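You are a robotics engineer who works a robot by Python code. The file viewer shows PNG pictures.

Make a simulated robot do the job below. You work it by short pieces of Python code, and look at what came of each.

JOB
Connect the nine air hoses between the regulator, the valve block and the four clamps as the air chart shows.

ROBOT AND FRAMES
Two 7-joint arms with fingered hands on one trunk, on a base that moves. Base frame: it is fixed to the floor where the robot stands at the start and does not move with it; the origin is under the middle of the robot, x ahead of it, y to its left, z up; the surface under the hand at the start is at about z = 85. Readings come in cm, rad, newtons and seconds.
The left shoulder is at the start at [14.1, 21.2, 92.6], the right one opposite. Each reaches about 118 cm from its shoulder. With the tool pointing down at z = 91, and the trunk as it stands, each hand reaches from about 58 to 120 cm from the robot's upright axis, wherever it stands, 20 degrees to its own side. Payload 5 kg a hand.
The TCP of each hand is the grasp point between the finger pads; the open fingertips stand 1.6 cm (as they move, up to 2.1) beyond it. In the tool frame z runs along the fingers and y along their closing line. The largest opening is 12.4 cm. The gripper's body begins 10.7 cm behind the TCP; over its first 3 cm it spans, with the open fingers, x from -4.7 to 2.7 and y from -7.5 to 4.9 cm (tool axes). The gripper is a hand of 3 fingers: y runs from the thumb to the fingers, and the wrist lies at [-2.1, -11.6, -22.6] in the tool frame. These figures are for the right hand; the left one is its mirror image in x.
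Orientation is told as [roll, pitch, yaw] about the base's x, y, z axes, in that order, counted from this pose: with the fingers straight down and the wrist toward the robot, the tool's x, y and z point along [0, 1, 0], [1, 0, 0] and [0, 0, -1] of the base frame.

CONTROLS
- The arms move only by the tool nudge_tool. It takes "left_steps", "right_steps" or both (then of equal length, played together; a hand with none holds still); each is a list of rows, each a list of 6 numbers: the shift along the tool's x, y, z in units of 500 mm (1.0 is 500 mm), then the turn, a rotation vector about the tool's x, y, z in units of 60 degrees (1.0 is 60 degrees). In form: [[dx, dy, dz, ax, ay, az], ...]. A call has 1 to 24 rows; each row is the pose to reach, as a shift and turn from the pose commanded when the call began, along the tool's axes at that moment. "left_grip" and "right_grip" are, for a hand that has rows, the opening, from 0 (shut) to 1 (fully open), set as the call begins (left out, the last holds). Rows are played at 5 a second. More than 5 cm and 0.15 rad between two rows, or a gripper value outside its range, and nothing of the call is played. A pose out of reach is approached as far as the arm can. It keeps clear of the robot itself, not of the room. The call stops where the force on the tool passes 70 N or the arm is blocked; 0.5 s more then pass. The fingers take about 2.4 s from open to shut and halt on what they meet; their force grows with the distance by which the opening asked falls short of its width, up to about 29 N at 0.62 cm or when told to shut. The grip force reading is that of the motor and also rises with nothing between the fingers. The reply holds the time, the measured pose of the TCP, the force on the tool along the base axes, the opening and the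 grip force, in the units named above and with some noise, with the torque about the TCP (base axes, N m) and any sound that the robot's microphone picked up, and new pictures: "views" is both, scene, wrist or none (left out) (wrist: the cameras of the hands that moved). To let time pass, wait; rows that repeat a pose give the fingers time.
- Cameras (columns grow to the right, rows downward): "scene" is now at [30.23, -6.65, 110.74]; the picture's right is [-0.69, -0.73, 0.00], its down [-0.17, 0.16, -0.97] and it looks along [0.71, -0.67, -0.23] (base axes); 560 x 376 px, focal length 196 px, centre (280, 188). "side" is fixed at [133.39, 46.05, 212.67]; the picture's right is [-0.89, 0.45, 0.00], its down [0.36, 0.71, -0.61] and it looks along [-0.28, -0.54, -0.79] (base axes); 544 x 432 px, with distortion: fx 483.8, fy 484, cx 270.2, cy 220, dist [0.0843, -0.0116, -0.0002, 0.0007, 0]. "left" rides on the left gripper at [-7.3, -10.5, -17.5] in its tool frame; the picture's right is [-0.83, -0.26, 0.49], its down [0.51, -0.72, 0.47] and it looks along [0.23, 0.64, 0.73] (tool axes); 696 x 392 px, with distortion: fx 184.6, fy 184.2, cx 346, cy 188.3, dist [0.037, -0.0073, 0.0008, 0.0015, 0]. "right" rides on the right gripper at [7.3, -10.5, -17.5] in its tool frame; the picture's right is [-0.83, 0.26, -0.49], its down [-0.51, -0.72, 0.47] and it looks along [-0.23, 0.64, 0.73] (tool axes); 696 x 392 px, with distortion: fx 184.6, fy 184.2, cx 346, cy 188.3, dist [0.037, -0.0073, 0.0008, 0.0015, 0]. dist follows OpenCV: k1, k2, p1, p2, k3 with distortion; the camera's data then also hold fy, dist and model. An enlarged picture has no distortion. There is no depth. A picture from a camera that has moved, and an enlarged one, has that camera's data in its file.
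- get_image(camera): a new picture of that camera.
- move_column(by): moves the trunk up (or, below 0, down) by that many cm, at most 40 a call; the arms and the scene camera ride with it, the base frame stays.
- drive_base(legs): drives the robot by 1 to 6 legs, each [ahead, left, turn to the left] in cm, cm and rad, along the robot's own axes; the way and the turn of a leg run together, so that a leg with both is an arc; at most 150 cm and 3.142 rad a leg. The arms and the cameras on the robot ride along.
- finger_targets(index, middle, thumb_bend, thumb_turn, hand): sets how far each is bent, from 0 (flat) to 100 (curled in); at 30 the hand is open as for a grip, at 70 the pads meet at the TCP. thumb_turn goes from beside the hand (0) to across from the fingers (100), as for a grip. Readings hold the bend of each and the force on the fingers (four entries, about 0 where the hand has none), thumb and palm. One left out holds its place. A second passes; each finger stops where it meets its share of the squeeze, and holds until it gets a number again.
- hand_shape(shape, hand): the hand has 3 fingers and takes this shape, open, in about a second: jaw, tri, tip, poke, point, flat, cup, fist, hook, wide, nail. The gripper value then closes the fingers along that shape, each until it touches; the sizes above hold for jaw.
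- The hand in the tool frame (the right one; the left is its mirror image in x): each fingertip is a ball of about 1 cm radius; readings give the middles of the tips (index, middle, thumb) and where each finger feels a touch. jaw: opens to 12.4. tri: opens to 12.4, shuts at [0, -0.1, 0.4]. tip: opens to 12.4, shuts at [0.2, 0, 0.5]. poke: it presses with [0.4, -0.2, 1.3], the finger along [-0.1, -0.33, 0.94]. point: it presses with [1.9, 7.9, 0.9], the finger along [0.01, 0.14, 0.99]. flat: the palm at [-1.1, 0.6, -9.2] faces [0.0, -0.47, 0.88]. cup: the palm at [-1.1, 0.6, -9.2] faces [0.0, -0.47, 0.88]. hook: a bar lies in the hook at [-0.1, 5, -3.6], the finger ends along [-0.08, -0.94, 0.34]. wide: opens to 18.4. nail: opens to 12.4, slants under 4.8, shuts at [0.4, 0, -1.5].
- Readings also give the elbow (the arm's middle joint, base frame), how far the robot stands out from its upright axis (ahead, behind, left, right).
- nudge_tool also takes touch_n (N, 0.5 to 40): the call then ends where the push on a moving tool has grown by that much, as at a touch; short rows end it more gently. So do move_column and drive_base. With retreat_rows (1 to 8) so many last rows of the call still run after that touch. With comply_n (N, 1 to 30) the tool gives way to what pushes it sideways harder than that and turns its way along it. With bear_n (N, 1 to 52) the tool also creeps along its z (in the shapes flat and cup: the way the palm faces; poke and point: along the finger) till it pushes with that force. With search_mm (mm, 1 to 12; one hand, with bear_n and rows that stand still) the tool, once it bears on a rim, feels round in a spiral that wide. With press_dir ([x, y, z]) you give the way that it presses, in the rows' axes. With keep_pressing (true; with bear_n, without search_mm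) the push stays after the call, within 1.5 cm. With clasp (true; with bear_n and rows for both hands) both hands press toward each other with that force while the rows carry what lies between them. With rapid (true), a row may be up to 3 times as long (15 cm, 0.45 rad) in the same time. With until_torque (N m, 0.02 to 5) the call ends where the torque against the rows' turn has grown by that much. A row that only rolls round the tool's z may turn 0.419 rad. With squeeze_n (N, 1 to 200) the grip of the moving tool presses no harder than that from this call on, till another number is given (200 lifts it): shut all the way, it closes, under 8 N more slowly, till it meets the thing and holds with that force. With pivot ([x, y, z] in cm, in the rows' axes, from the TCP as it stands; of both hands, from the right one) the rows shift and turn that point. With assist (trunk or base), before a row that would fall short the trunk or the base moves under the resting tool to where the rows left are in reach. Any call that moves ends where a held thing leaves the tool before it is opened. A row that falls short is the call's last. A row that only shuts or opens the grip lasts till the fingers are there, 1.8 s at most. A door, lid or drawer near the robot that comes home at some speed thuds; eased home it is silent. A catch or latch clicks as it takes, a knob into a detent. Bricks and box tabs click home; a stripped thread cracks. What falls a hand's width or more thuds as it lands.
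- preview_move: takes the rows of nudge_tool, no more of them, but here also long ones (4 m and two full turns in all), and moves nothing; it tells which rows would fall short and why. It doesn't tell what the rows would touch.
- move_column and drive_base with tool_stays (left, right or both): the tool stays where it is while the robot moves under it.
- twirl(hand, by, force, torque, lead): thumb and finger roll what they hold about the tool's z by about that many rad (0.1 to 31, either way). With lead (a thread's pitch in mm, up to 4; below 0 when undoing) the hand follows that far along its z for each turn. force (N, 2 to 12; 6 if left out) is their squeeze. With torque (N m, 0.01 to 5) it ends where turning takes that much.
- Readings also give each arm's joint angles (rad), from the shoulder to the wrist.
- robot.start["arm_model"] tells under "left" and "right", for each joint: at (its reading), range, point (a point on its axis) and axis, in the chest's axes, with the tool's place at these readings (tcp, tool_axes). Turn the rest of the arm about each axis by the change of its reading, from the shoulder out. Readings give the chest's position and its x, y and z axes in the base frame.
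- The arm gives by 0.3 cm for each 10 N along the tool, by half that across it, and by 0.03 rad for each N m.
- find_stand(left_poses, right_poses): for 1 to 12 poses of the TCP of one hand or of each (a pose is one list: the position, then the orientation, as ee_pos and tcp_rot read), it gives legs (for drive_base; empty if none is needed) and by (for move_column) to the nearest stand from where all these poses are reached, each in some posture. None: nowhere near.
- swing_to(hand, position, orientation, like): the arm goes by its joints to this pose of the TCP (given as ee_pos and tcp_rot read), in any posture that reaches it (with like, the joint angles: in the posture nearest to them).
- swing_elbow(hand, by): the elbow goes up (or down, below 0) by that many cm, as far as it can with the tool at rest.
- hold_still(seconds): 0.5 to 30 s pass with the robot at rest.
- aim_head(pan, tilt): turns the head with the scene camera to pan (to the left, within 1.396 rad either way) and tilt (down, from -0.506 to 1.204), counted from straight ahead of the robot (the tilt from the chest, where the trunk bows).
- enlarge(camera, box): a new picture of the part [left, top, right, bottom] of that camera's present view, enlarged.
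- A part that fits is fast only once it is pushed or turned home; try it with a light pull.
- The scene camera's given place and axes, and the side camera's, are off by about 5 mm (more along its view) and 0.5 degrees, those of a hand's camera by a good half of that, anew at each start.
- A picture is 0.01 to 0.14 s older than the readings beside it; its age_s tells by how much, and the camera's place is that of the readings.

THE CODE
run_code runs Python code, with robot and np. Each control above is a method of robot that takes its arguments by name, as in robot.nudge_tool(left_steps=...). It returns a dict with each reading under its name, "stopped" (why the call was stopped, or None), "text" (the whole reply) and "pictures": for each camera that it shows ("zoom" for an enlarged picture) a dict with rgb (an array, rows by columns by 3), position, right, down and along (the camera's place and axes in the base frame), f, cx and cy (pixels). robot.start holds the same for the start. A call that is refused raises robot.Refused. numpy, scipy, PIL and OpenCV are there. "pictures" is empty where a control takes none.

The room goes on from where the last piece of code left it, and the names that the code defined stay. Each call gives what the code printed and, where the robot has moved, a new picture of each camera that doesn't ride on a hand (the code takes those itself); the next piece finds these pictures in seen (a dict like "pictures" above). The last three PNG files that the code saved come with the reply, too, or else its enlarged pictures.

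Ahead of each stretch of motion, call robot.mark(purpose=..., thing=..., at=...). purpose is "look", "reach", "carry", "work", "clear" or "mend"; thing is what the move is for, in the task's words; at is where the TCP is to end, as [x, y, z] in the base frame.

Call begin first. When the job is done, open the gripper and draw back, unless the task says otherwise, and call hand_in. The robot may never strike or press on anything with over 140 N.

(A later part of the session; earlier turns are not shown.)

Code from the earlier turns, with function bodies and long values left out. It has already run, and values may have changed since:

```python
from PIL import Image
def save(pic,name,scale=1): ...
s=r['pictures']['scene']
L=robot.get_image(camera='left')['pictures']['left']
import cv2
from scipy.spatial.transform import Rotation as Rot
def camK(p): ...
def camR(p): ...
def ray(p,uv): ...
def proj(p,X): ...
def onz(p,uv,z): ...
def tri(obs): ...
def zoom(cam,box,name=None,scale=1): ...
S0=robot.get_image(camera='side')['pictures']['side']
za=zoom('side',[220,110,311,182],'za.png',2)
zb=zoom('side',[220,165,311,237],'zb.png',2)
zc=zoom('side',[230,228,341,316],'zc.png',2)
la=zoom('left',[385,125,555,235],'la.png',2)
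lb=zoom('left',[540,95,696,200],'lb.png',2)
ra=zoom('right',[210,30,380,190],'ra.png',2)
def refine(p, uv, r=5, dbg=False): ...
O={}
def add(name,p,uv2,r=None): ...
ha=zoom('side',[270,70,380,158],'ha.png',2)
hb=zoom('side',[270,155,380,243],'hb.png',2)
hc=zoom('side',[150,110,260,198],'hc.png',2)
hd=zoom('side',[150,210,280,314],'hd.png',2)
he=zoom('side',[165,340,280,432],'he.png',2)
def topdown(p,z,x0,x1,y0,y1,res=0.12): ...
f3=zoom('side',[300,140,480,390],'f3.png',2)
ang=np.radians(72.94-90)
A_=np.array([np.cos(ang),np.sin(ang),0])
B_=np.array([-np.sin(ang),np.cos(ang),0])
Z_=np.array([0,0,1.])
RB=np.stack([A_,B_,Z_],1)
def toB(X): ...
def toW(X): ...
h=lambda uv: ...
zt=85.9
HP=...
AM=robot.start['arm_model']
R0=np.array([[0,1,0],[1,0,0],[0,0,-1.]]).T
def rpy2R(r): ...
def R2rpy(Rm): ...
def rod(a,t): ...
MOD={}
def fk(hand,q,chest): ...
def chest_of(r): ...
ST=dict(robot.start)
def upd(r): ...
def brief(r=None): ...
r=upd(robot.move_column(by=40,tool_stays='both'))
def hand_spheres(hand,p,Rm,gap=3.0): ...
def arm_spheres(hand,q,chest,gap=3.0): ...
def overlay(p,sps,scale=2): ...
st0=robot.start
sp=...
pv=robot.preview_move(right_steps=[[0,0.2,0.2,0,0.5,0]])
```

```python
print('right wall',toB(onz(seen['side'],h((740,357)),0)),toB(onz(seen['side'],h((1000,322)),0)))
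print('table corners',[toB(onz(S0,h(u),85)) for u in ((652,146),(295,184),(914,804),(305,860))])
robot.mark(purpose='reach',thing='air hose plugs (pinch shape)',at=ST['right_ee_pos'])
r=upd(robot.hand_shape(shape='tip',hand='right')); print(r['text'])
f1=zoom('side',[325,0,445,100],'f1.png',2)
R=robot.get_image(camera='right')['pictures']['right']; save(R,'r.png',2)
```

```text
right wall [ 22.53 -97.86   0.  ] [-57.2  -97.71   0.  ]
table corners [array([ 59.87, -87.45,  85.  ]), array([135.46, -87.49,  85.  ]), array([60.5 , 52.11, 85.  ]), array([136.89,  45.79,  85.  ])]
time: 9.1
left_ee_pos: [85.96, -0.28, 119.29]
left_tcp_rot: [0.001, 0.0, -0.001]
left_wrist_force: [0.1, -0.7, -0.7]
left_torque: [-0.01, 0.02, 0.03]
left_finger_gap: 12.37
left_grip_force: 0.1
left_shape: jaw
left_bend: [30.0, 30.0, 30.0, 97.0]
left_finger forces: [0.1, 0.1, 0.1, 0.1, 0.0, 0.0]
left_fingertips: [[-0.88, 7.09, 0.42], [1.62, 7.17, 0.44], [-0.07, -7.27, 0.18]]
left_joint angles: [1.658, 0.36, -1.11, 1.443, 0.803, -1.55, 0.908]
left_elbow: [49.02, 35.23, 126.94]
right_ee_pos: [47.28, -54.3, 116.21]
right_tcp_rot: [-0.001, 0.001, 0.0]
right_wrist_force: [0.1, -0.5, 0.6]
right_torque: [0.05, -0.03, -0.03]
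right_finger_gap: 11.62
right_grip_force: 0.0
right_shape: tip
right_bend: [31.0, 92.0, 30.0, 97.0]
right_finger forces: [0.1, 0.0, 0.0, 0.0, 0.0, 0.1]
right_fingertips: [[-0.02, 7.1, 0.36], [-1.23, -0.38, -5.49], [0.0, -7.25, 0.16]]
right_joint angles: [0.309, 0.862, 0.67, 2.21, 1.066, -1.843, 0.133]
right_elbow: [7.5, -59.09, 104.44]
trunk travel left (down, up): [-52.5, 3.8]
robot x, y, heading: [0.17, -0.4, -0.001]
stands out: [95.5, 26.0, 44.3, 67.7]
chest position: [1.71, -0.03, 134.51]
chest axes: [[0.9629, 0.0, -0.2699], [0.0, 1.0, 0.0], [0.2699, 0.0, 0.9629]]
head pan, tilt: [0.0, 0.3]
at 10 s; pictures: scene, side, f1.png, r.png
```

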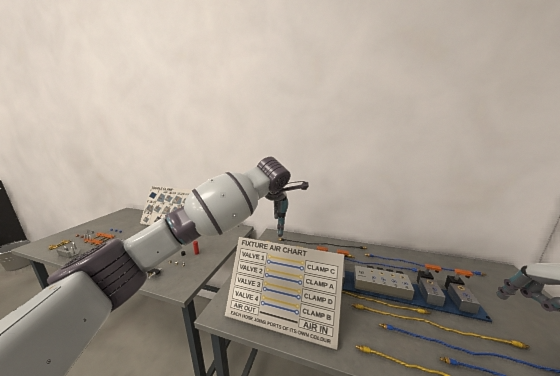

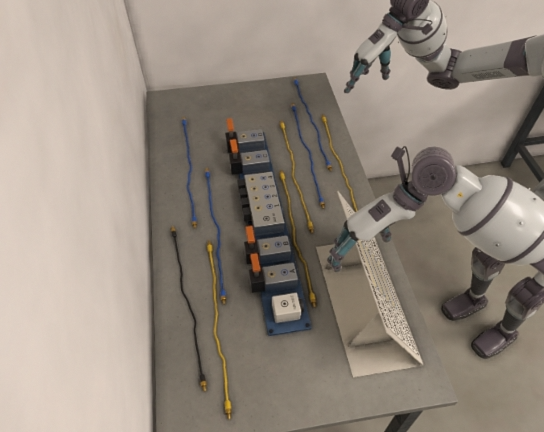

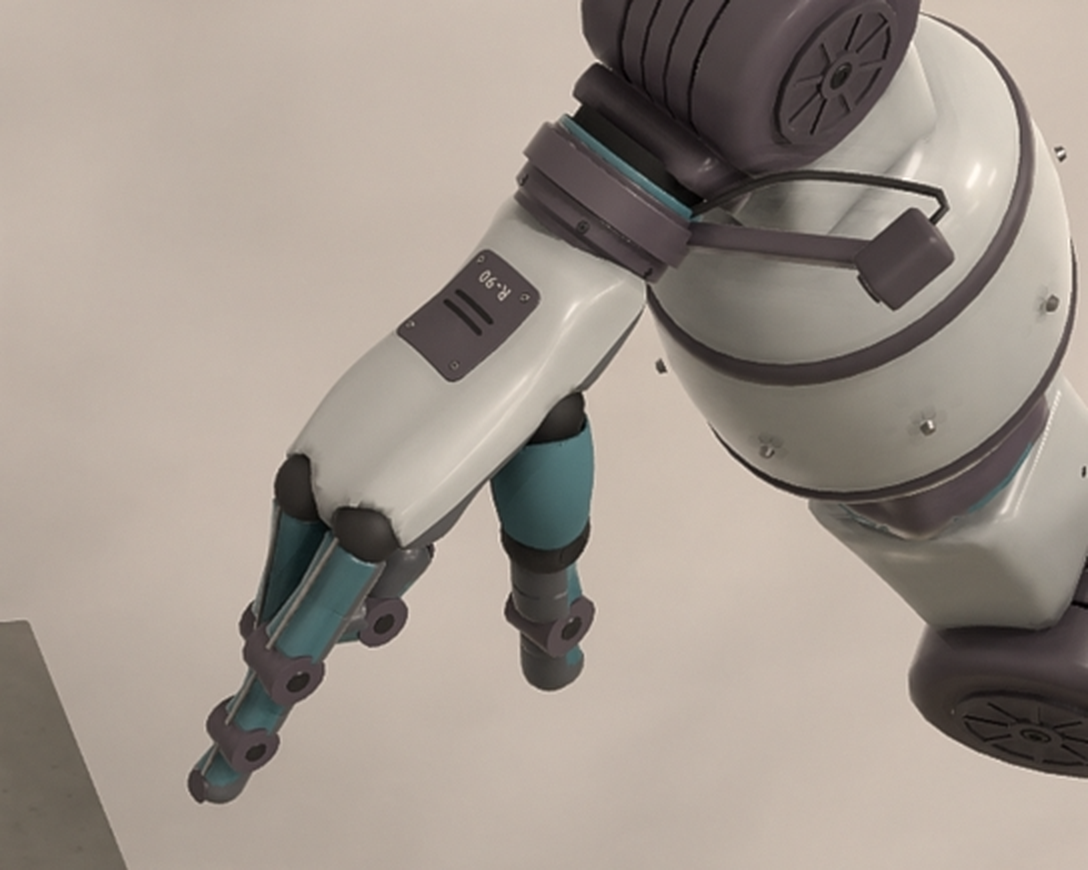

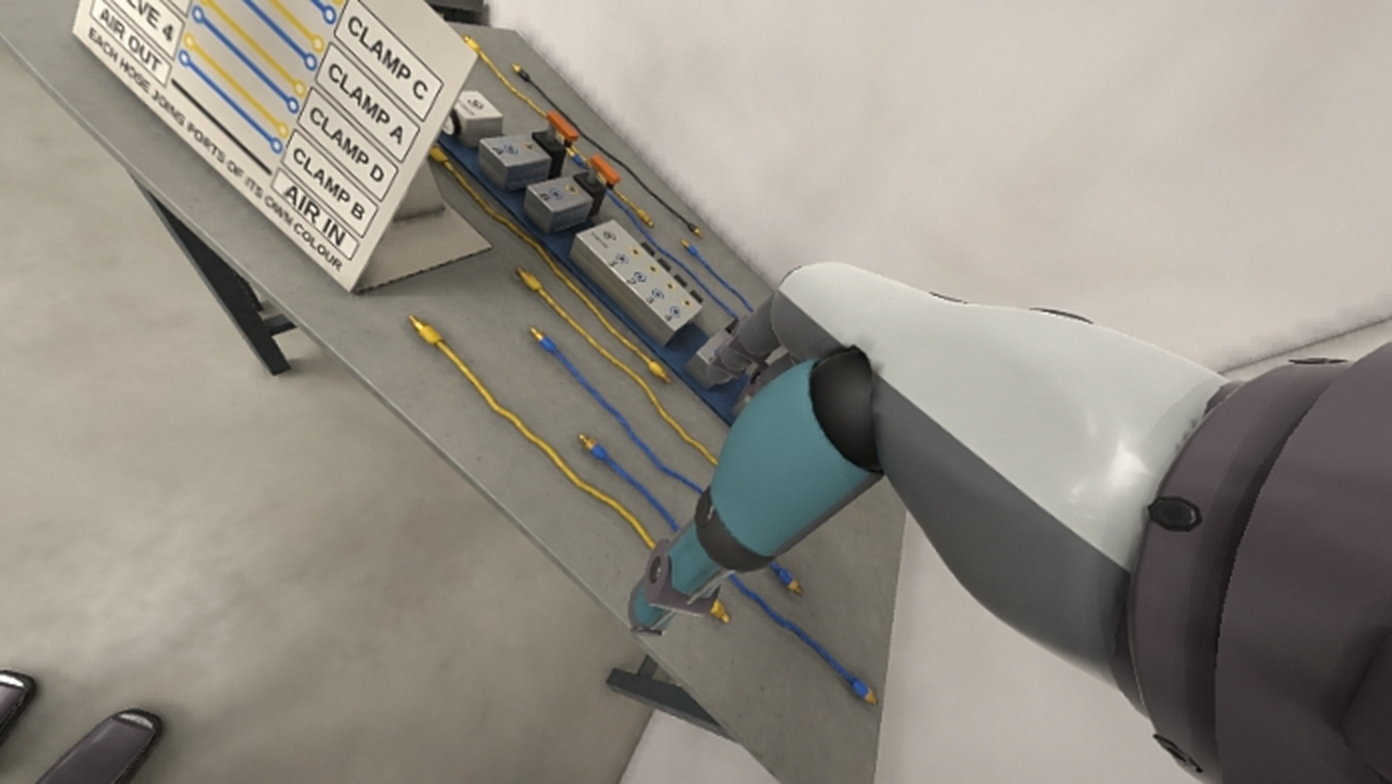

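```python
print('orange A',[toB(onz(zc,h(u),96.3)) for u in ((203,260),(268,252),(293,405),(229,415))])
print('post top',toB(tri([(zc,h((208,541))),(la,h((452,272)))])[0]),[toB(onz(la,h(u),91.2)) for u in ((452,272),(480,355),(617,315))])
print('blockA',[toB(onz(zc,h(u),91.2)) for u in ((318,392),(625,345),(660,505),(348,557))])
print('valve',[toB(onz(zb,h(u),91.1)) for u in ((292,127),(622,85),(765,692),(412,742))])
print('sol',toB(tri([(zb,h((268,520))),(lb,h((497,231)))])[0]),toB(tri([(zb,h((283,582))),(lb,h((366,268)))])[0]))
print('reg',[toB(onz(la,h(u),91.3)) for u in ((207,470),(355,435),(393,585),(232,628))])
print('plate',[toB(onz(la,h(u),85.8)) for u in ((163,490),(203,752))], toB(onz(za,h((525,265)),85.8)))
for nm,pp in (('Y',he),):
    print('dia',np.linalg.norm(onz(he,h((570,660)),85.8)-onz(he,h((627,656)),85.8)),'pin',np.linalg.norm(onz(he,h((591,715)),85.8)-onz(he,h((617,712)),85.8)),'hose',np.linalg.norm(onz(he,h((568,480)),85.4)-onz(he,h((591,478)),85.4)))
print('hole',np.linalg.norm(onz(zb,h((579,498)),91.1)-onz(zb,h((609,498)),91.1)),'ring',np.linalg.norm(onz(zb,h((555,498)),91.1)-onz(zb,h((634,498)),91.1)))
g1=zoom('right',[215,140,325,200],'g1.png',2)
# middle finger joints from side zoom + x guess
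pR,RR=np.array(ST['right_ee_pos']),rpy2R(ST['right_tcp_rot'])
def onplane(p,uv,P0,n):
    o,v=ray(p,uv); return o+v*((P0-o)@n)/(v@n)
for nm,uv,x in (('idx tip',(218,778),0),('idx DIP',(243,738),0.3),('idx PIP',(285,668),0.6),('idx MCP',(362,533),1.2),('mid PIP',(268,628),-1.9),('mid DIP',(372,612),-1.5),('mid tip',(408,568),-1.2),('th tip',(552,662),0),('th IP',(550,620),0),('th MCP',(543,545),0)):
    X=onplane(f1,h(uv),pR+RR@np.array([x,0,0]),RR[:,0]); print(nm,RR.T@(X-pR))
```

```text
orange A [array([106.25,   6.37,  96.3 ]), array([104.33,   6.43,  96.3 ]), array([104.44,  11.74,  96.3 ]), array([106.3 ,  11.75,  96.3 ])]
post top [107.21  13.29  91.91] [array([107.65,  13.35,  91.2 ]), array([103.64,  13.35,  91.2 ]), array([103.7 ,   8.78,  91.2 ])]
blockA [array([103.21,   8.29,  91.2 ]), array([93.81,  8.24, 91.2 ]), array([93.92, 13.88, 91.2 ]), array([103.27,  14.02,  91.2 ])]
valve [array([103.25, -29.18,  91.1 ]), array([ 93.7 , -29.16,  91.1 ]), array([93.81, -7.  , 91.1 ]), array([103.23,  -6.98,  91.1 ])]
sol [105.84 -15.57  90.22] [105.73 -12.9   90.59]
reg [array([101.87,  23.87,  91.3 ]), array([101.66,  18.24,  91.3 ]), array([95.37, 18.29, 91.3 ]), array([95.08, 24.02, 91.3 ])]
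plate [array([104.77,  27.01,  85.8 ]), array([92.65, 27.12, 85.8 ])] [ 92.25 -55.07  85.8 ]
dia 1.520416274633014 pin 0.6898021268601258 hose 0.6300407286167904
hole 0.811860111729471 ring 2.1378982981401538
idx tip [ 0.    8.08 -0.23]
idx DIP [ 0.3   7.49 -1.95]
idx PIP [ 0.6   6.38 -4.71]
idx MCP [ 1.2   4.53 -9.92]
mid PIP [-1.9   5.42 -4.42]
mid DIP [-1.5   1.24 -3.98]
mid tip [-1.2   0.24 -5.66]
th tip [ 0.   -6.23 -0.36]
th IP [-0.   -5.7  -2.33]
th MCP [-0.   -4.62 -5.81]
at 12 s; pictures: g1.png
```

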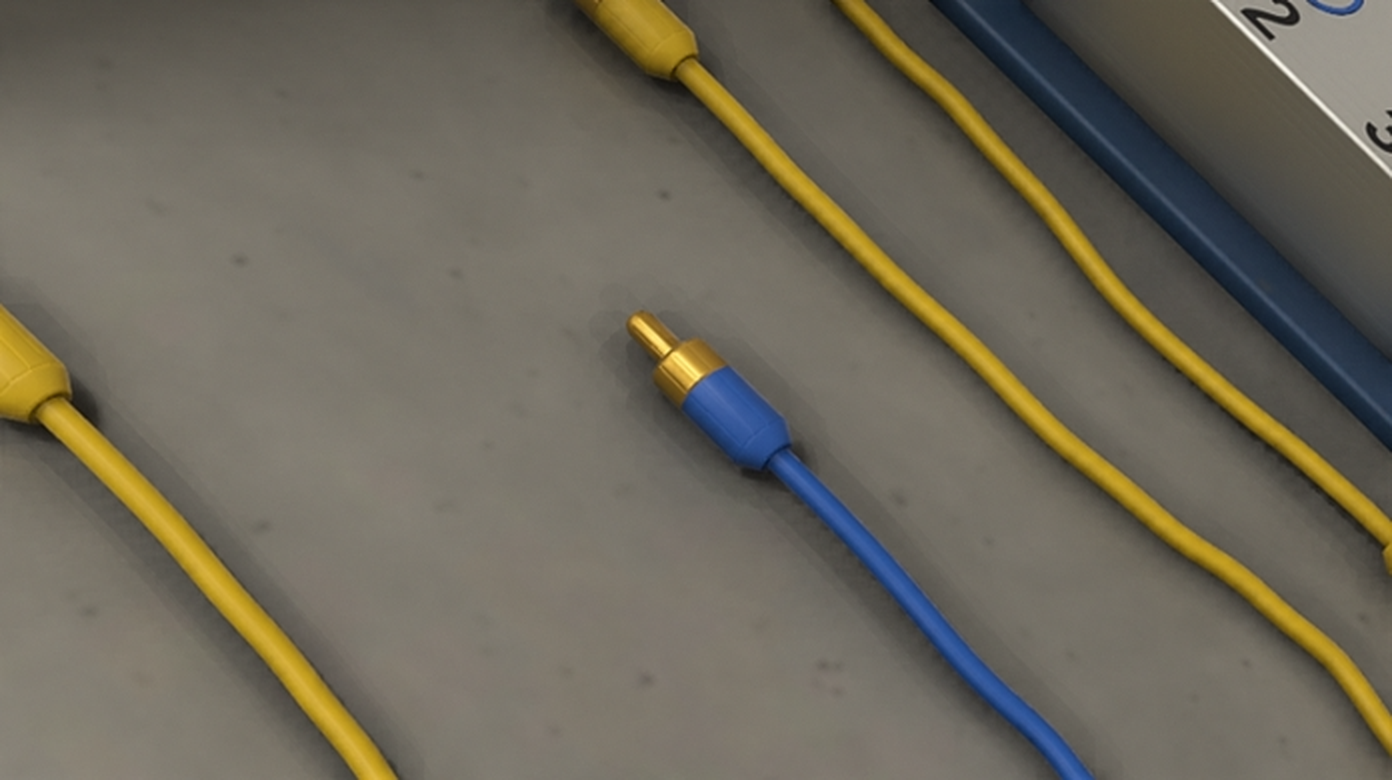

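```python
from scipy.interpolate import PchipInterpolator, CubicSpline
PORT={}
for n,b in dict(D=-48.35,C=-37.31,B=1.2,A=11.2).items():
    PORT[n+'y']=np.array([100.8,b,91.1]); PORT[n+'b']=np.array([97.0,b,91.1])
for n,b in {'4':-26.72,'3':-22.47,'2':-18.22,'1':-13.98}.items():
    PORT[n+'y']=np.array([100.8,b,91.1]); PORT[n+'b']=np.array([97.0,b,91.1])
PORT['IN']=np.array([98.88,-9.25,91.1]); PORT['OUT']=np.array([98.9,21.19,91.1])
BOX={'table':([60,-87.5,80],[137,52,85]),'plate':([92.4,-55,85],[104.8,27.2,85.9]),'valve':([93.7,-29.3,85],[103.3,-6.9,91.1]),
 'sol':([103.3,-28.3,85],[106,-12.5,90.6]),'reg':([93.8,18.2,85],[102,24.1,91.2]),'wallR':([-100,-120,0],[200,-97.5,250]),'wallB':([138,-120,0],[160,200,250]),
 'chartbase':([65,0.2,85],[84.6,42,85.6])}
for n in 'ABCD':
    b=PORT[n+'y'][1]
    BOX['blk'+n]=([93.8,b-2.95,85],[103.3,b+2.85,91.1]); BOX['post'+n]=([103.3,b-2.4,85],[107.5,b+2.2,92])
    BOX['rod'+n]=([104.6,b-0.75,92],[106.1,b+0.75,95.3]); BOX['arm'+n]=([104.3,b-4.9,95.0],[106.4,b+0.7,96.4])
BN=list(BOX); BLO=np.array([BOX[k][0] for k in BN],float); BHI=np.array([BOX[k][1] for k in BN],float)
cb=np.array([65.3,0.3,85.3]); cu=np.array([15.4,0,26.3]); cl=np.linalg.norm(cu); cu/=cl
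PLUGGED=[]
def hand_loc(gap):
    g=gap/2+1.0; k=max(0,1-g/7.2)
    return [('tip',[0,g,0.4],1.0),('ttip',[0,-g,0.35],1.05),('DIP',[0.3,g+1.7*k-0.4*(1-k),-1.4],1.15),('tIP',[0,-g-1.5*k+0.5*(1-k),-1.7],1.3),
     ('PIP',[0.6,min(g+3.0*k,5.5),-3.9],1.25),('MCP',[1.2,3.6,-9.2],1.4),('prox',[0.9,4.3,-6.5],1.2),('tMCP',[0,-4.4-1.2*(1-k),-5.1],1.6),
     ('mPIP',[-1.9,4.4,-3.9],1.2),('mDIP',[-1.5,0.3,-3.4],1.1),('mmid',[-1.7,2.3,-3.6],1.0),('mtip',[-1.2,-0.4,-5.5],1.0),('mMCP',[-2.2,3.6,-9.2],1.4),
     ('palm1',[-0.7,2,-10.5],3.0),('thenar',[0.4,-4.6,-9],2.4),('palm2',[-1,-1,-12.5],3.6),('palm3',[-1,-4.5,-13.5],3.8),('flange',[-2.1,-7.2,-16.8],4.5),
     ('cam',[7.65,-11.4,-18.5],2.0),('stalk',[3.5,-9.5,-17.5],1.0)]
def arm_model(hand,q,chest,gap=3.0):
    p,Rm,pts,axs=fk(hand,q,chest); sx=1 if hand=='right' else -1
    sh,el,wr=pts[1],pts[3],pts[5]
    hl=hand_loc(gap); N=[x[0] for x in hl]; C=[p+Rm@np.array([sx*x[1][0],x[1][1],x[1][2]]) for x in hl]; Rr=[x[2] for x in hl]
    u=-axs[4] if (wr-el)@axs[4]<0 else axs[4]
    for n,c,r in (('wr1',wr+axs[5]*2,5.3),('wr2',wr-axs[5]*2,5.3),('fa8',wr-u*8,5.2),('fa14',wr-u*15,8.2),('fa19',wr-u*19,8.2),('fa26',wr-u*27,5.5),('fa33',wr-u*34,6.3),('el1',el+axs[3]*2.5,7.5),('el2',el-axs[3]*2.5,7.5),('ua1',0.3*sh+0.7*el,7),('ua2',0.6*sh+0.4*el,7.5)):
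        N.append(n);C.append(c);Rr.append(r)
    return N,toB(np.array(C)),np.array(Rr)
def clear(N,C,Rr,skip_tips=True):
    D=np.linalg.norm(np.maximum(np.maximum(BLO[None]-C[:,None],C[:,None]-BHI[None]),0),axis=2)-Rr[:,None]
    rel=C-cb; t=np.clip(rel@cu,0,cl); bb=np.clip(rel[:,1],0,42)
    dc=np.linalg.norm(rel-t[:,None]*cu-bb[:,None]*np.array([0,1,0]),axis=1)-Rr-0.3
    names=BN+['CHART']; cols=[D,dc[:,None]]
    for pn in PLUGGED:
        q=PORT[pn]; zz=np.clip(C[:,2],q[2],q[2]+2.5)
        cols.append((np.sqrt((C[:,0]-q[0])**2+(C[:,1]-q[1])**2+(C[:,2]-zz)**2)-0.76-Rr)[:,None]); names=names+['plug'+pn]
    D=np.concatenate(cols,1)
    if skip_tips:
        D[:4,0]=99
        for j,nm in enumerate(names):
            if nm[:3] in('blk','val','reg'): D[:2,j]=99
    i,j=np.unravel_index(np.argmin(D),D.shape); k=np.argmin(dc)
    return (round(D[i,j],1),N[i],names[j]),(round(dc[k],1),N[k])
def ik(hand,q,p,Rm,chest,it=30):
    q=np.array(q,float); rng=MOD[hand]['rng']
    for _ in range(it):
        p0,Rq,pts,axs=fk(hand,q,chest)
        e=np.r_[(p-p0)/100,Rot.from_matrix(Rm@Rq.T).as_rotvec()*0.3]
        if np.linalg.norm(e)<2e-5: break
        J=np.r_[np.cross(axs,(p0-pts)/100).T,axs.T*0.3]
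        w=np.ones(7)
        for _k in range(2):
            dq=w*(J.T@np.linalg.solve((J*w)@J.T+1e-5*np.eye(6),e))
            hit=((q+dq<rng[:,0])|(q+dq>rng[:,1]))
            if not hit.any(): break
            w[hit]=1e-3
        m=np.abs(dq).max()
        q=np.clip(q+dq*min(1,0.3/m),rng[:,0],rng[:,1])
    return q,np.linalg.norm(e)*100
CT=np.array([0,0,0.4])   # pinch point in tool frame
def S2T(s):   # state (a,b,z of pinch, roll,pitch,yaw deg in board) -> tcp world, R world
    Rm=RB@rpy2R(np.radians(s[3:])); return toW(s[:3])-Rm@CT,Rm
def T2S(p,Rm): return np.r_[toB(p+Rm@CT),np.degrees(R2rpy(RB.T@Rm))]
def meas(hand,r=None):
    r=r or ST; return np.array(r[hand+'_ee_pos'],float),rpy2R(r[hand+'_tcp_rot'])
CMD={'left':None,'right':None}
def cmdpose(hand): return CMD[hand] if CMD[hand] is not None else meas(hand)
def cur(hand): return T2S(*cmdpose(hand))
def path(wl=None,wr=None,v=4.0,w=0.13,ts=None,n=None):
    W={k:np.array([cur(k)]+[np.array(x,float) for x in ws]) for k,ws in (('left',wl),('right',wr)) if ws is not None}
    for k in W: W[k][0,5]+=360*np.round((W[k][1,5]-W[k][0,5])/360)
    m=len(next(iter(W.values())))
    seg=np.zeros(m-1)
    for k,X in W.items():
        for i in range(m-1):
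            (p0,Ra),(p1,Rb)=S2T(X[i]),S2T(X[i+1])
            seg[i]=max(seg[i],np.linalg.norm(p1-p0)/v,Rot.from_matrix(Ra.T@Rb).magnitude()/w,1.5 if m>2 else 0.01)
    t=np.r_[0,np.cumsum(seg)]/seg.sum()
    F={k:PchipInterpolator(t,X) for k,X in W.items()}
    N=n or max(2,int(np.ceil(seg.sum()))+1)
    while True:
        u=np.arange(N+1)/N; e=min(0.3,2.0/N)
        vel=lambda x:np.minimum(1,np.minimum(x,1-x)/e)
        xx=np.linspace(0,1,801); cs=np.r_[0,np.cumsum(vel((xx[1:]+xx[:-1])/2))]; s=np.interp(u,xx,cs/cs[-1])
        P={k:[S2T(x) for x in F[k](s)] for k in W}
        ok=all(np.linalg.norm(T[i+1][0]-T[i][0])<=min(4.85,v*1.2) and Rot.from_matrix(T[i][1].T@T[i+1][1]).magnitude()<=0.146 for T in P.values() for i in range(N))
        if ok: return {k:T[1:] for k,T in P.items()}
        N+=1
def rows_of(T,ref):
    p0,Ra=ref; return [np.r_[Ra.T@(p-p0)/50,Rot.from_matrix(Ra.T@Rm).as_rotvec()/(np.pi/3)].tolist() for p,Rm in T]
def sim(P,gap=3.0,chest=None,q0=None,verbose=True):
    chest=chest or chest_of(ST); Q={k:np.array((q0 or {}).get(k,ST[k+'_joint angles']),float) for k in('left','right')}
    N=len(next(iter(P.values()))); worst={k:[(99,),(99,),0,9] for k in P}; mut=(99,)
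    for i in range(N):
        M={}
        for k in Q:
            if k in P:
                Q[k],e=ik(k,Q[k],*P[k][i],chest)
            M[k]=arm_model(k,Q[k],chest,gap)
            if k in P:
                c1,c2=clear(*M[k]); w_=worst[k]; rng=MOD[k]['rng']
                w_[0]=min(w_[0],c1+(i,)); w_[1]=min(w_[1],c2+(i,)); w_[2]=max(w_[2],e); w_[3]=min(w_[3],np.minimum(Q[k]-rng[:,0],rng[:,1]-Q[k]).min())
        D=np.linalg.norm(M['left'][1][:,None]-M['right'][1][None],axis=2)-M['left'][2][:,None]-M['right'][2][None]
        a_,b_=np.unravel_index(np.argmin(D),D.shape); mut=min(mut,(round(D.min(),1),M['left'][0][a_],M['right'][0][b_],i))
    if verbose:
        f=lambda t:' '.join(str(x) for x in t)
        for k in P: print(' sim',k,'N',N,'| near',f(worst[k][0]),'| chart',f(worst[k][1]),'| ikerr %.2f lim %.2f'%tuple(worst[k][2:]),'q',Q[k],'elbow',toB(fk(k,Q[k],chest)[2][3]))
        print(' arms apart',f(mut))
    return Q
def play(P,grip=None,check=True,**kw):
    N=len(next(iter(P.values()))); nc=int(np.ceil(N/24)); cuts=np.linspace(0,N,nc+1).round().astype(int)
    for c in range(nc):
        args={k+'_steps':rows_of(T[cuts[c]:cuts[c+1]],cmdpose(k)) for k,T in P.items()}
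        if check:
            pv=robot.preview_move(**args)
            if 'every row is in reach' not in pv['text']:
                print('PREVIEW:',pv['text']); raise RuntimeError('not in reach')
        if grip and c==0: args.update({k+'_grip':g for k,g in grip.items()})
        r=upd(robot.nudge_tool(**args,**kw))
        for k,T in P.items(): CMD[k]=None if (r['stopped'] or 'bear_n' in kw or 'comply_n' in kw) else T[cuts[c+1]-1]
        if r['stopped']: print('STOPPED',r['stopped']); break
    return r
def chest_at(a,b,yaw_b=0,dz=0):
    x,y,th=ST['robot x, y, heading']; Rc,pc=chest_of(ST)
    Rz=Rot.from_euler('z',ang+np.radians(yaw_b)-th).as_matrix()
    return Rz@Rc, toW([a,b,0])+Rz@(pc-np.array([x,y,0]))+np.array([0,0,dz])
print(cur('left'),cur('right'))
# ready posture = what becomes the pre-grasp over Y2 after the drive
def before_drive(s,a,b,yaw_b=0):
    x,y,th=ST['robot x, y, heading']; p,Rm=S2T(np.array(s,float))
    Rz=Rot.from_euler('z',th-ang-np.radians(yaw_b)).as_matrix()
    return T2S(np.array([x,y,0])+Rz@(p-toW([a,b,0])),Rz@Rm)
BA,BB=22,-33
sl=before_drive([82,-12,114,25,0,0],BA,BB); sr=before_drive([82,-54,112,-25,0,0],BA,BB); print(sl,sr)
P=path([sl],[sr]); Q=sim(P,gap=8)
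for f in np.linspace(0,1,6):
    ch=chest_at(0.3+(BA-0.3)*f,-0.3+(BB+0.3)*f,17*(1-f))
    print(f,[clear(*arm_model(k,Q[k],ch)) for k in Q])
ch=chest_at(BA,BB)
def line(k,s0,s1,n=12): return [S2T(np.array(s0,float)+(np.array(s1,float)-np.array(s0,float))*u) for u in np.linspace(0,1,n+1)[1:]]
Q2=sim({'left':line('left',[82,-12,114,25,0,0],[84.65,-8.4,86.05,45,0,0]),'right':line('right',[82,-54,112,-25,0,0],[84.6,-57.5,86.05,-45,0,0])},chest=ch,q0=Q)
Q3=sim({'left':line('left',[84.65,-8.4,86.05,45,0,0],[100.8,-22.5,110,-45,0,20]),'right':line('right',[84.6,-57.5,86.05,-45,0,0],[100.8,-48.4,110,45,0,-45])},chest=ch,q0=Q2)
Q4=sim({'left':line('left',[100.8,-22.5,110,-45,0,20],[100.8,-22.5,92.8,-45,0,20]),'right':line('right',[100.8,-48.4,110,45,0,-45],[100.8,-48.4,92.8,45,0,-45])},chest=ch,q0=Q3)
```

```text
[ 82.26  24.95 118.89   0.06   0.    17.  ] [ 61.13 -38.04 115.81  -0.06   0.06  17.06]
[ 51.52  37.29 114.    25.     0.    17.  ] [ 63.8   -2.87 112.   -25.     0.    17.  ]
 sim left N 10 | near 4.9 tip CHART 2 | chart 4.9 tip 2 | ikerr 0.00 lim 0.05 q [ 1.58  0.84 -1.23  2.26  0.74 -1.95  0.99] elbow [ 19.55  63.06 126.26]
 sim right N 10 | near 9.5 tip CHART 9 | chart 9.5 tip 9 | ikerr 0.00 lim 0.03 q [ 1.43  0.83 -1.11  2.27  0.65 -1.98  0.92] elbow [ 50.37 -41.46 121.61]
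 arms apart 8.3 cam cam 9
0.0 [((np.float64(22.4), 'PIP', 'CHART'), (np.float64(22.4), 'PIP')), ((np.float64(11.5), 'DIP', 'CHART'), (np.float64(11.5), 'DIP'))]
0.2 [((np.float64(16.9), 'PIP', 'CHART'), (np.float64(16.9), 'PIP')), ((np.float64(12.5), 'PIP', 'CHART'), (np.float64(12.5), 'PIP'))]
0.4 [((np.float64(11.5), 'PIP', 'CHART'), (np.float64(11.5), 'PIP')), ((np.float64(19.2), 'MCP', 'CHART'), (np.float64(19.2), 'MCP'))]
0.6000000000000001 [((np.float64(6.3), 'DIP', 'CHART'), (np.float64(6.3), 'DIP')), ((np.float64(20.0), 'el1', 'wallR'), (np.float64(28.1), 'MCP'))]
0.8 [((np.float64(2.4), 'tip', 'CHART'), (np.float64(2.4), 'tip')), ((np.float64(11.0), 'el1', 'wallR'), (np.float64(33.8), 'cam'))]
1.0 [((np.float64(11.3), 'ttip', 'CHART'), (np.float64(11.3), 'ttip')), ((np.float64(2.3), 'el1', 'wallR'), (np.float64(40.8), 'cam'))]
 sim left N 12 | near 2.0 fa19 CHART 11 | chart 2.0 fa19 11 | ikerr 0.00 lim 0.06 q [ 1.34  0.72 -1.65  1.95  0.21 -1.83  1.02] elbow [ 59.01  17.29 115.31]
 sim right N 12 | near 2.4 PIP table 11 | chart 36.6 cam 9 | ikerr 0.00 lim 0.04 q [ 1.23  0.73 -1.52  1.96  0.13 -1.84  0.93] elbow [ 56.74 -83.09 112.35]
 arms apart 7.3 cam cam 6
 sim left N 12 | near 1.7 DIP valve 2 | chart 2.0 fa19 0 | ikerr 0.00 lim 0.24 q [ 1.2   0.83 -0.93  1.91  0.72 -0.97  1.62] elbow [ 54.35  21.79 114.98]
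 sim right N 12 | near 2.6 prox blkD 0 | chart 36.5 cam 0 | ikerr 0.00 lim 0.20 q [ 1.05  0.74 -0.76  2.01  0.35 -1.35  1.93] elbow [ 53.09 -84.38 109.37]
 arms apart 7.0 cam cam 0
 sim left N 12 | near -4.5 fa14 CHART 11 | chart -4.5 fa14 11 | ikerr 0.00 lim 0.61 q [ 1.    0.77 -0.99  1.76  0.5  -0.73  1.64] elbow [ 50.94  19.86 108.07]
 sim right N 12 | near 0.1 tip postD 11 | chart 44.4 cam 10 | ikerr 0.00 lim 0.51 q [ 0.85  0.72 -0.83  1.86  0.12 -1.1   2.02] elbow [ 48.07 -83.14 103.45]
 arms apart 21.2 ttip ttip 0
at 12 s; pictures: none, as the robot has not moved
```

```python
def nullvec(hand,q,chest):
    p0,Rq,pts,axs=fk(hand,q,chest); J=np.r_[np.cross(axs,(p0-pts)/100).T,axs.T*0.3]
    return np.linalg.svd(J)[2][-1]
def sweep(hand,s,chest,q0,gap=3.0,step=0.2,nmax=14,pr=True):
    p,Rm=S2T(np.array(s,float)); q,e=ik(hand,q0,p,Rm,chest,100)
    if e>0.1:
        if pr: print('  no ik',e,q)
        return []
    out=[q]; rng=MOD[hand]['rng']; n0=nullvec(hand,q,chest)
    for sg in(1,-1):
        qq=q.copy(); n=n0*sg
        for i in range(nmax):
            n2=nullvec(hand,qq,chest); n=n2*np.sign(n2@n)
            qn,e=ik(hand,qq+n*step,p,Rm,chest)
            if e>0.1 or np.minimum(qn-rng[:,0],rng[:,1]-qn).min()<1e-3: break
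            qq=qn; out=out+[qq] if sg>0 else [qq]+out
    if pr:
        for qq in out[::2]:
            c=clear(*arm_model(hand,qq,chest,gap)); print('  q',qq,'el',toB(fk(hand,qq,chest)[2][3]),*c[0],'| chart',*c[1])
    return out
ch=chest_at(20,-36)
for nm,k,s_,q0 in (('Y2L','left',[84.65,-8.4,86.05,45,0,0],Q2['left']),('Y3L','left',[67.3,-8.7,86.05,45,0,0],Q2['left']),('3y yaw90','left',[100.8,-22.5,92.8,-45,0,90],Q4['left']),('1y yaw90','left',[100.8,-14,92.8,-45,0,90],Q4['left']),('Ay yaw120','left',[100.8,11.2,92.8,-45,0,120],Q4['left']),
    ('Y2R','right',[84.6,-57.5,86.05,-45,0,0],Q2['right']),('Dy -75','right',[100.8,-48.4,92.8,45,0,-75],Q4['right'])):
    print(nm); sweep(k,s_,ch,q0)
```

```text
Y2L
  q [ 0.38 -0.13 -0.09  1.92 -0.79 -1.3  -0.31] el [ 32.03 -21.    87.23] 2.4 PIP table | chart 14.3 tMCP
  q [ 0.42  0.09 -0.27  1.92 -0.67 -1.47 -0.12] el [ 33.81 -10.92  87.26] 2.4 PIP table | chart 13.3 fa14
  q [ 0.5   0.3  -0.45  1.92 -0.53 -1.6   0.07] el [36.85 -1.85 89.66] 2.4 PIP table | chart 9.8 fa19
  q [ 0.61  0.47 -0.66  1.92 -0.38 -1.7   0.27] el [40.67  5.43 93.85] 2.4 PIP table | chart 7.0 fa19
  q [ 0.77  0.61 -0.88  1.92 -0.22 -1.76  0.47] el [44.76 10.64 99.08] 2.4 PIP table | chart 5.1 fa19
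  q [ 0.95  0.7  -1.13  1.92 -0.07 -1.78  0.65] el [ 48.78  13.93 104.74] 2.4 PIP table | chart 4.0 fa19
  q [ 1.15  0.75 -1.38  1.92  0.08 -1.78  0.83] el [ 52.58  15.59 110.51] 2.4 PIP table | chart 3.5 fa19
  q [ 1.36  0.76 -1.65  1.92  0.21 -1.76  0.99] el [ 56.18  15.87 116.36] 2.4 PIP table | chart 3.4 fa19
  q [ 1.57  0.73 -1.91  1.92  0.34 -1.71  1.16] el [ 59.65  14.8  122.37] 2.4 PIP table | chart 3.6 fa19
  q [ 1.76  0.65 -2.16  1.92  0.48 -1.64  1.32] el [ 63.    12.16 128.63] 2.4 PIP table | chart 4.4 fa19
  q [ 1.93  0.53 -2.41  1.92  0.6  -1.54  1.49] el [ 66.06   7.56 134.97] 2.4 PIP table | chart 5.9 fa19
Y3L
  q [ 1.39  0.83 -1.91  2.28  0.18 -1.99  1.26] el [ 54.12  18.63 117.67] 2.4 PIP table | chart 7.7 ttip
  q [ 1.6   0.76 -2.14  2.28  0.32 -1.95  1.45] el [ 58.59  16.34 123.13] 2.4 PIP table | chart 7.7 ttip
  q [ 1.78  0.64 -2.37  2.28  0.46 -1.88  1.64] el [ 62.97  12.28 129.  ] 2.4 PIP table | chart 7.7 ttip
  q [ 1.94  0.48 -2.56  2.28  0.59 -1.77  1.84] el [ 66.83   6.   135.  ] 2.4 PIP table | chart 7.7 ttip
3y yaw90
  q [ 0.6  -0.4  -0.02  1.64 -1.08 -1.26  1.8 ] el [ 41.07 -33.12  93.44] 1.9 tIP valve | chart 23.0 palm1
  q [ 0.6  -0.4  -0.02  1.64 -1.08 -1.26  1.8 ] el [ 41.07 -33.12  93.44] 1.9 tIP valve | chart 23.0 palm1
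  q [ 0.6  -0.4  -0.02  1.64 -1.08 -1.26  1.8 ] el [ 41.07 -33.12  93.44] 1.9 tIP valve | chart 23.0 palm1
  q [ 0.6  -0.4  -0.02  1.64 -1.08 -1.26  1.8 ] el [ 41.07 -33.12  93.44] 1.9 tIP valve | chart 23.0 palm1
  q [ 0.6  -0.39 -0.03  1.64 -1.07 -1.27  1.81] el [ 41.13 -32.7   93.28] 1.9 tIP valve | chart 23.0 palm1
  q [ 0.63 -0.19 -0.23  1.64 -0.91 -1.45  1.93] el [ 43.07 -24.09  91.27] 1.9 tIP valve | chart 22.5 fa19
  q [ 0.69  0.   -0.43  1.64 -0.73 -1.61  2.08] el [ 45.99 -15.74  91.64] 1.9 tIP valve | chart 16.1 el2
  q [ 0.79  0.17 -0.63  1.64 -0.53 -1.73  2.25] el [49.49 -8.46 94.13] 1.9 tIP valve | chart 11.1 el2
  q [ 0.92  0.3  -0.84  1.64 -0.33 -1.81  2.43] el [53.19 -2.72 98.21] 1.9 tIP valve | chart 6.9 fa33
  q [ 1.06  0.4  -1.07  1.64 -0.12 -1.85  2.61] el [ 56.81   1.36 103.34] 1.9 tIP valve | chart 4.4 fa33
  q [ 1.23  0.46 -1.3   1.64  0.08 -1.86  2.79] el [ 60.19   3.83 109.13] 1.9 tIP valve | chart 3.5 fa33
  q [ 1.4   0.49 -1.54  1.64  0.28 -1.83  2.97] el [ 63.26   4.77 115.36] 1.9 tIP valve | chart 3.6 fa33
1y yaw90
  q [ 0.61 -0.4   0.15  1.7  -1.01 -1.15  1.65] el [ 41.64 -32.51  93.42] 1.9 tIP valve | chart 16.9 palm2
  q [ 0.61 -0.4   0.15  1.7  -1.01 -1.15  1.65] el [ 41.64 -32.51  93.42] 1.9 tIP valve | chart 16.9 palm2
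  q [ 0.61 -0.4   0.15  1.7  -1.01 -1.15  1.65] el [ 41.64 -32.51  93.42] 1.9 tIP valve | chart 16.9 palm2
  q [ 0.61 -0.4   0.15  1.7  -1.01 -1.15  1.65] el [ 41.64 -32.53  93.43] 1.9 tIP valve | chart 16.9 palm2
  q [ 0.6  -0.29  0.04  1.7  -0.94 -1.26  1.72] el [ 41.75 -27.82  91.68] 1.9 tIP valve | chart 16.9 palm2
  q [ 0.62 -0.08 -0.16  1.7  -0.79 -1.43  1.87] el [ 42.84 -18.65  90.29] 1.9 tIP valve | chart 15.3 fa19
  q [ 0.67  0.12 -0.36  1.7  -0.62 -1.57  2.04] el [44.94 -9.84 91.33] 1.9 tIP valve | chart 11.2 fa19
  q [ 0.76  0.3  -0.57  1.7  -0.44 -1.68  2.22] el [47.75 -2.23 94.46] 1.9 tIP valve | chart 7.3 fa33
  q [ 0.88  0.44 -0.79  1.7  -0.25 -1.74  2.41] el [50.9   3.69 99.06] 1.9 tIP valve | chart 5.1 fa19
  q [ 1.04  0.55 -1.03  1.7  -0.07 -1.77  2.6 ] el [ 54.1    7.82 104.55] 1.9 tIP valve | chart 3.3 fa19
  q [ 1.21  0.61 -1.28  1.7   0.11 -1.77  2.77] el [ 57.19  10.26 110.48] 1.9 tIP valve | chart 2.3 fa19
  q [ 1.4   0.64 -1.53  1.7   0.27 -1.74  2.94] el [ 60.1   11.19 116.64] 1.9 tIP valve | chart 2.1 fa19
Ay yaw120
  q [ 0.92 -0.36  0.64  1.47 -1.34 -1.12  1.88] el [ 53.33 -29.17  99.45] 0.5 ttip postA | chart 6.4 wr2
  q [ 0.83 -0.2   0.4   1.47 -1.16 -1.31  1.95] el [ 51.23 -22.65  95.73] 0.5 ttip postA | chart 5.1 fa14
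  q [ 0.78 -0.03  0.17  1.47 -0.97 -1.48  2.04] el [ 49.73 -15.02  93.84] 0.5 ttip postA | chart 2.3 fa14
  q [ 0.77  0.16 -0.04  1.47 -0.77 -1.63  2.17] el [49.03 -7.13 94.05] -1.0 fa19 CHART | chart -1.0 fa19
  q [ 0.79  0.33 -0.26  1.47 -0.56 -1.75  2.32] el [49.13  0.21 96.2 ] -4.4 fa19 CHART | chart -4.4 fa19
  q [ 0.86  0.48 -0.48  1.47 -0.34 -1.83  2.48] el [49.93  6.38 99.82] -6.7 fa19 CHART | chart -6.7 fa19
  q [ 0.96  0.61 -0.72  1.47 -0.12 -1.86  2.65] el [ 51.24  11.11 104.39] -7.3 fa14 CHART | chart -7.3 fa14
  q [ 1.1   0.71 -0.97  1.47  0.09 -1.87  2.81] el [ 52.87  14.39 109.41] -8.1 fa14 CHART | chart -8.1 fa14
  q [ 1.26  0.77 -1.24  1.47  0.28 -1.84  2.96] el [ 54.69  16.35 114.57] -8.5 fa14 CHART | chart -8.5 fa14
Y2R
  q [ 1.98  0.36 -2.47  1.89  0.73 -1.52  1.6 ] el [ 69.03 -71.52 137.28] 2.4 PIP table | chart 36.6 wr1
  q [ 1.82  0.5  -2.25  1.89  0.59 -1.65  1.43] el [ 66.76 -77.29 130.88] 2.4 PIP table | chart 36.8 cam
  q [ 1.64  0.6  -2.01  1.89  0.45 -1.74  1.26] el [ 63.78 -80.97 124.27] 2.4 PIP table | chart 36.8 cam
  q [ 1.45  0.65 -1.76  1.89  0.29 -1.81  1.09] el [ 60.4  -82.86 117.84] 2.4 PIP table | chart 36.8 cam
  q [ 1.25  0.66 -1.51  1.89  0.14 -1.85  0.92] el [ 56.74 -83.23 111.67] 2.4 PIP table | chart 36.8 cam
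  q [ 1.05  0.63 -1.26  1.89 -0.02 -1.86  0.74] el [ 52.82 -82.17 105.72] 2.4 PIP table | chart 36.8 cam
  q [ 0.87  0.56 -1.02  1.89 -0.19 -1.84  0.55] el [ 48.61 -79.56 100.02] 2.4 PIP table | chart 36.8 wr2
  q [ 0.7   0.45 -0.8   1.89 -0.36 -1.78  0.36] el [ 44.18 -75.19  94.78] 2.4 PIP table | chart 36.5 wr2
  q [ 0.57  0.3  -0.59  1.89 -0.53 -1.69  0.16] el [ 39.77 -68.86  90.48] 2.4 PIP table | chart 36.3 wr2
  q [ 0.46  0.11 -0.4   1.89 -0.69 -1.56 -0.02] el [ 35.79 -60.66  87.75] 2.4 PIP table | chart 36.1 wr2
  q [ 0.4  -0.1  -0.22  1.89 -0.83 -1.39 -0.2 ] el [ 32.78 -51.13  87.24] 2.4 PIP table | chart 36.0 wr2
  q [ 0.37 -0.33 -0.04  1.89 -0.95 -1.2  -0.36] el [ 31.2  -41.21  89.25] 2.4 PIP table | chart 35.2 fa14
Dy -75
  q [ 0.55 -0.34 -0.01  1.74 -0.81 -1.15  1.52] el [ 39.33 -40.78  91.6 ] 1.0 tip postD | chart 33.4 fa14
  q [ 0.58 -0.12 -0.2   1.74 -0.69 -1.31  1.71] el [ 40.94 -50.17  89.77] 1.0 tip postD | chart 34.9 wr2
  q [ 0.64  0.08 -0.4   1.74 -0.55 -1.44  1.9 ] el [ 43.67 -59.27  90.51] 1.0 tip postD | chart 35.0 wr2
  q [ 0.74  0.26 -0.61  1.74 -0.39 -1.54  2.1 ] el [ 47.14 -67.18  93.54] 1.0 tip postD | chart 35.2 wr2
  q [ 0.87  0.41 -0.83  1.74 -0.23 -1.61  2.29] el [ 50.93 -73.32  98.25] 1.0 tip postD | chart 35.5 wr2
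  q [ 1.04  0.51 -1.07  1.74 -0.07 -1.64  2.49] el [ 54.68 -77.53 103.98] 1.0 tip postD | chart 35.8 wr2
  q [ 1.22  0.58 -1.32  1.74  0.08 -1.64  2.67] el [ 58.2  -79.9  110.24] 1.0 tip postD | chart 36.1 wr2
  q [ 1.42  0.6  -1.58  1.74  0.23 -1.61  2.85] el [ 61.42 -80.63 116.79] 1.0 tip postD | chart 36.4 wr2
at 12 s; pictures: none, as the robot has not moved
```

```python
BA,BB=22,-36
sl=before_drive([84,-14,116,20,-15,0],BA,BB); sr=before_drive([84,-56,112,-20,-15,0],BA,BB); print(sl,sr)
mid_l=(cur('left')+sl)/2+np.array([0,0,3,0,0,0]); mid_r=(cur('right')+sr)/2
P=path([mid_l,sl],[mid_r,sr]); Q=sim(P,gap=8)
for f in np.linspace(0,1,11)[4:]:
    ch=chest_at(0.3+(BA-0.3)*f,-0.3+(BB+0.3)*f,17*(1-f))
    print(round(f,1),*[x for k in Q for x in clear(*arm_model(k,Q[k],ch))[0]])
robot.mark(purpose='reach',thing='first yellow hose',at=S2T(sl)[0].tolist())
upd(robot.hand_shape(shape='tip',hand='left'))
r=play(P,grip={'left':0.27,'right':0.27}); brief(r)
print(r['left_fingertips'],r['right_fingertips'])
for k in('left','right'): print(T2S(*meas(k)),cur(k))
```

```text
[ 53.14  38.84 116.    20.   -15.    17.  ] [ 65.42  -1.33 112.   -20.   -15.    17.  ]
 sim left N 11 | near 7.2 ttip CHART 0 | chart 7.2 ttip 0 | ikerr 0.00 lim 0.16 q [ 1.54  0.93 -1.22  2.36  0.53 -1.81  1.08] elbow [ 15.34  64.98 125.91]
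 sim right N 11 | near 8.8 tip CHART 10 | chart 8.8 tip 10 | ikerr 0.00 lim 0.06 q [ 0.94  0.62 -0.62  2.35  0.12 -1.94  0.59] elbow [ 43.37 -36.16 104.29]
 arms apart 11.2 cam cam 10
0.4 11.8 tip CHART 14.4 el2 table
0.5 9.1 tip CHART 13.8 el2 table
0.6 6.6 tip CHART 13.3 el2 table
0.7 4.6 tip CHART 12.8 el2 table
0.8 4.8 tip CHART 12.3 el2 table
0.9 8.6 ttip CHART 10.0 el1 wallR
1.0 13.5 ttip CHART 5.5 el1 wallR
t 16.7 stopped None base [0.17, -0.41, -0.001] chest [1.63, -0.05, 134.65] bow 15.4
  left tcpB [ 53.19  38.46 116.21] F [-0.5, 0.4, -0.9] gap 3.27 grip 0.0 elbowB [ 15.4   64.46 125.57] q [ 1.52  0.93 -1.21  2.35  0.52 -1.81  1.07]
  right tcpB [ 65.13  -1.08 112.51] F [0.5, 0.8, -0.3] gap 2.99 grip 0.1 elbowB [ 44.   -37.05 106.03] q [ 0.97  0.65 -0.67  2.35  0.14 -1.94  0.64]
[[-0.1, 2.6, 0.52], [1.25, -0.35, -5.71], [-0.07, -2.8, 0.42]] [[0.05, 2.75, 0.59], [-1.31, -0.42, -5.61], [0.02, -2.84, 0.42]]
[ 53.24  38.62 115.85  20.   -15.01  16.95] [ 53.14  38.84 116.    20.   -15.    17.  ]
[ 65.27  -1.18 112.15 -20.17 -15.13  17.06] [ 65.42  -1.33 112.   -20.   -15.    17.  ]
at 17 s; pictures: scene, side
```

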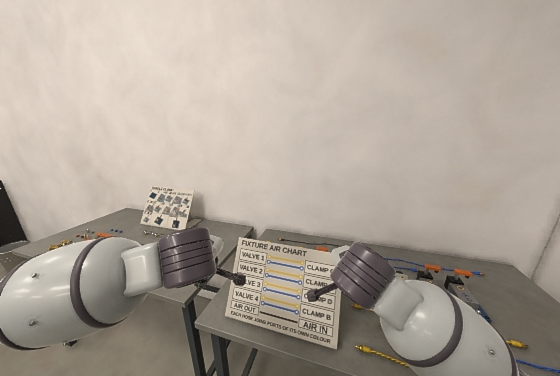

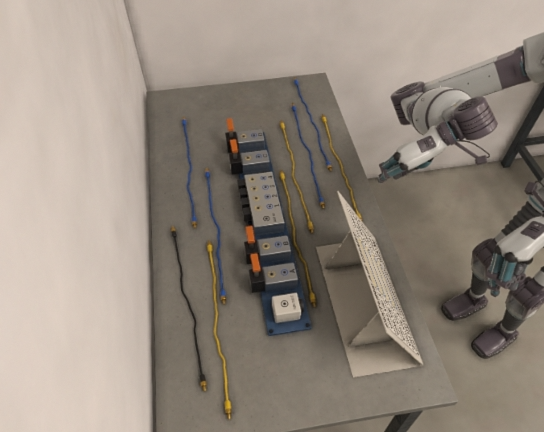

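```python
def leg_to(a,b,yaw_b=0,arc=True):
    x,y,th=ST['robot x, y, heading']; d=toW([a,b,0])[:2]-np.array([x,y]); dth=ang+np.radians(yaw_b)-th
    t=-(th+(dth/2 if arc else 0)); k=(dth/2)/np.sin(dth/2) if (arc and abs(dth)>1e-3) else 1
    return [float(k*(np.cos(t)*d[0]-np.sin(t)*d[1])),float(k*(np.sin(t)*d[0]+np.cos(t)*d[1])),float(dth)]
lg=leg_to(BA,BB); print(lg)
robot.mark(purpose='reach',thing='first yellow hose',at=S2T(np.array([84,-14,116,20,-15,0.]))[0].tolist())
r=upd(robot.drive_base(legs=[lg])); CMD['left']=CMD['right']=None; brief(r)
x,y,th=ST['robot x, y, heading']; print(toB([x,y,0]),np.degrees(th-ang),r['stands out'])
r=upd(robot.aim_head(pan=0.0,tilt=0.8))
L=robot.get_image(camera='left')['pictures']['left']; save(L,'l.png',2)
R=robot.get_image(camera='right')['pictures']['right']; save(R,'r.png',2)
```

```text
[16.266791000991883, -38.61817599821354, -0.29675317039023263]
t 20.9 stopped None base [10.05, -41.52, -0.297] chest [11.62, -42.01, 134.63] bow 15.4
  left tcpB [ 83.97 -15.34 116.25] F [-0.3, 0.3, -0.4] gap 3.28 grip 0.1 elbowB [ 55.65  20.38 125.74] q [ 1.52  0.92 -1.21  2.35  0.52 -1.81  1.07]
  right tcpB [ 83.9  -56.64 112.6 ] F [0.0, 0.6, 0.0] gap 2.99 grip 0.0 elbowB [ 52.93 -84.99 105.73] q [ 0.97  0.65 -0.67  2.35  0.15 -1.94  0.64]
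[ 21.79 -36.74   0.  ] 0.04315348461455204 [67.2, 26.0, 66.0, 57.7]
at 22 s; pictures: scene, side, l.png, r.png
```

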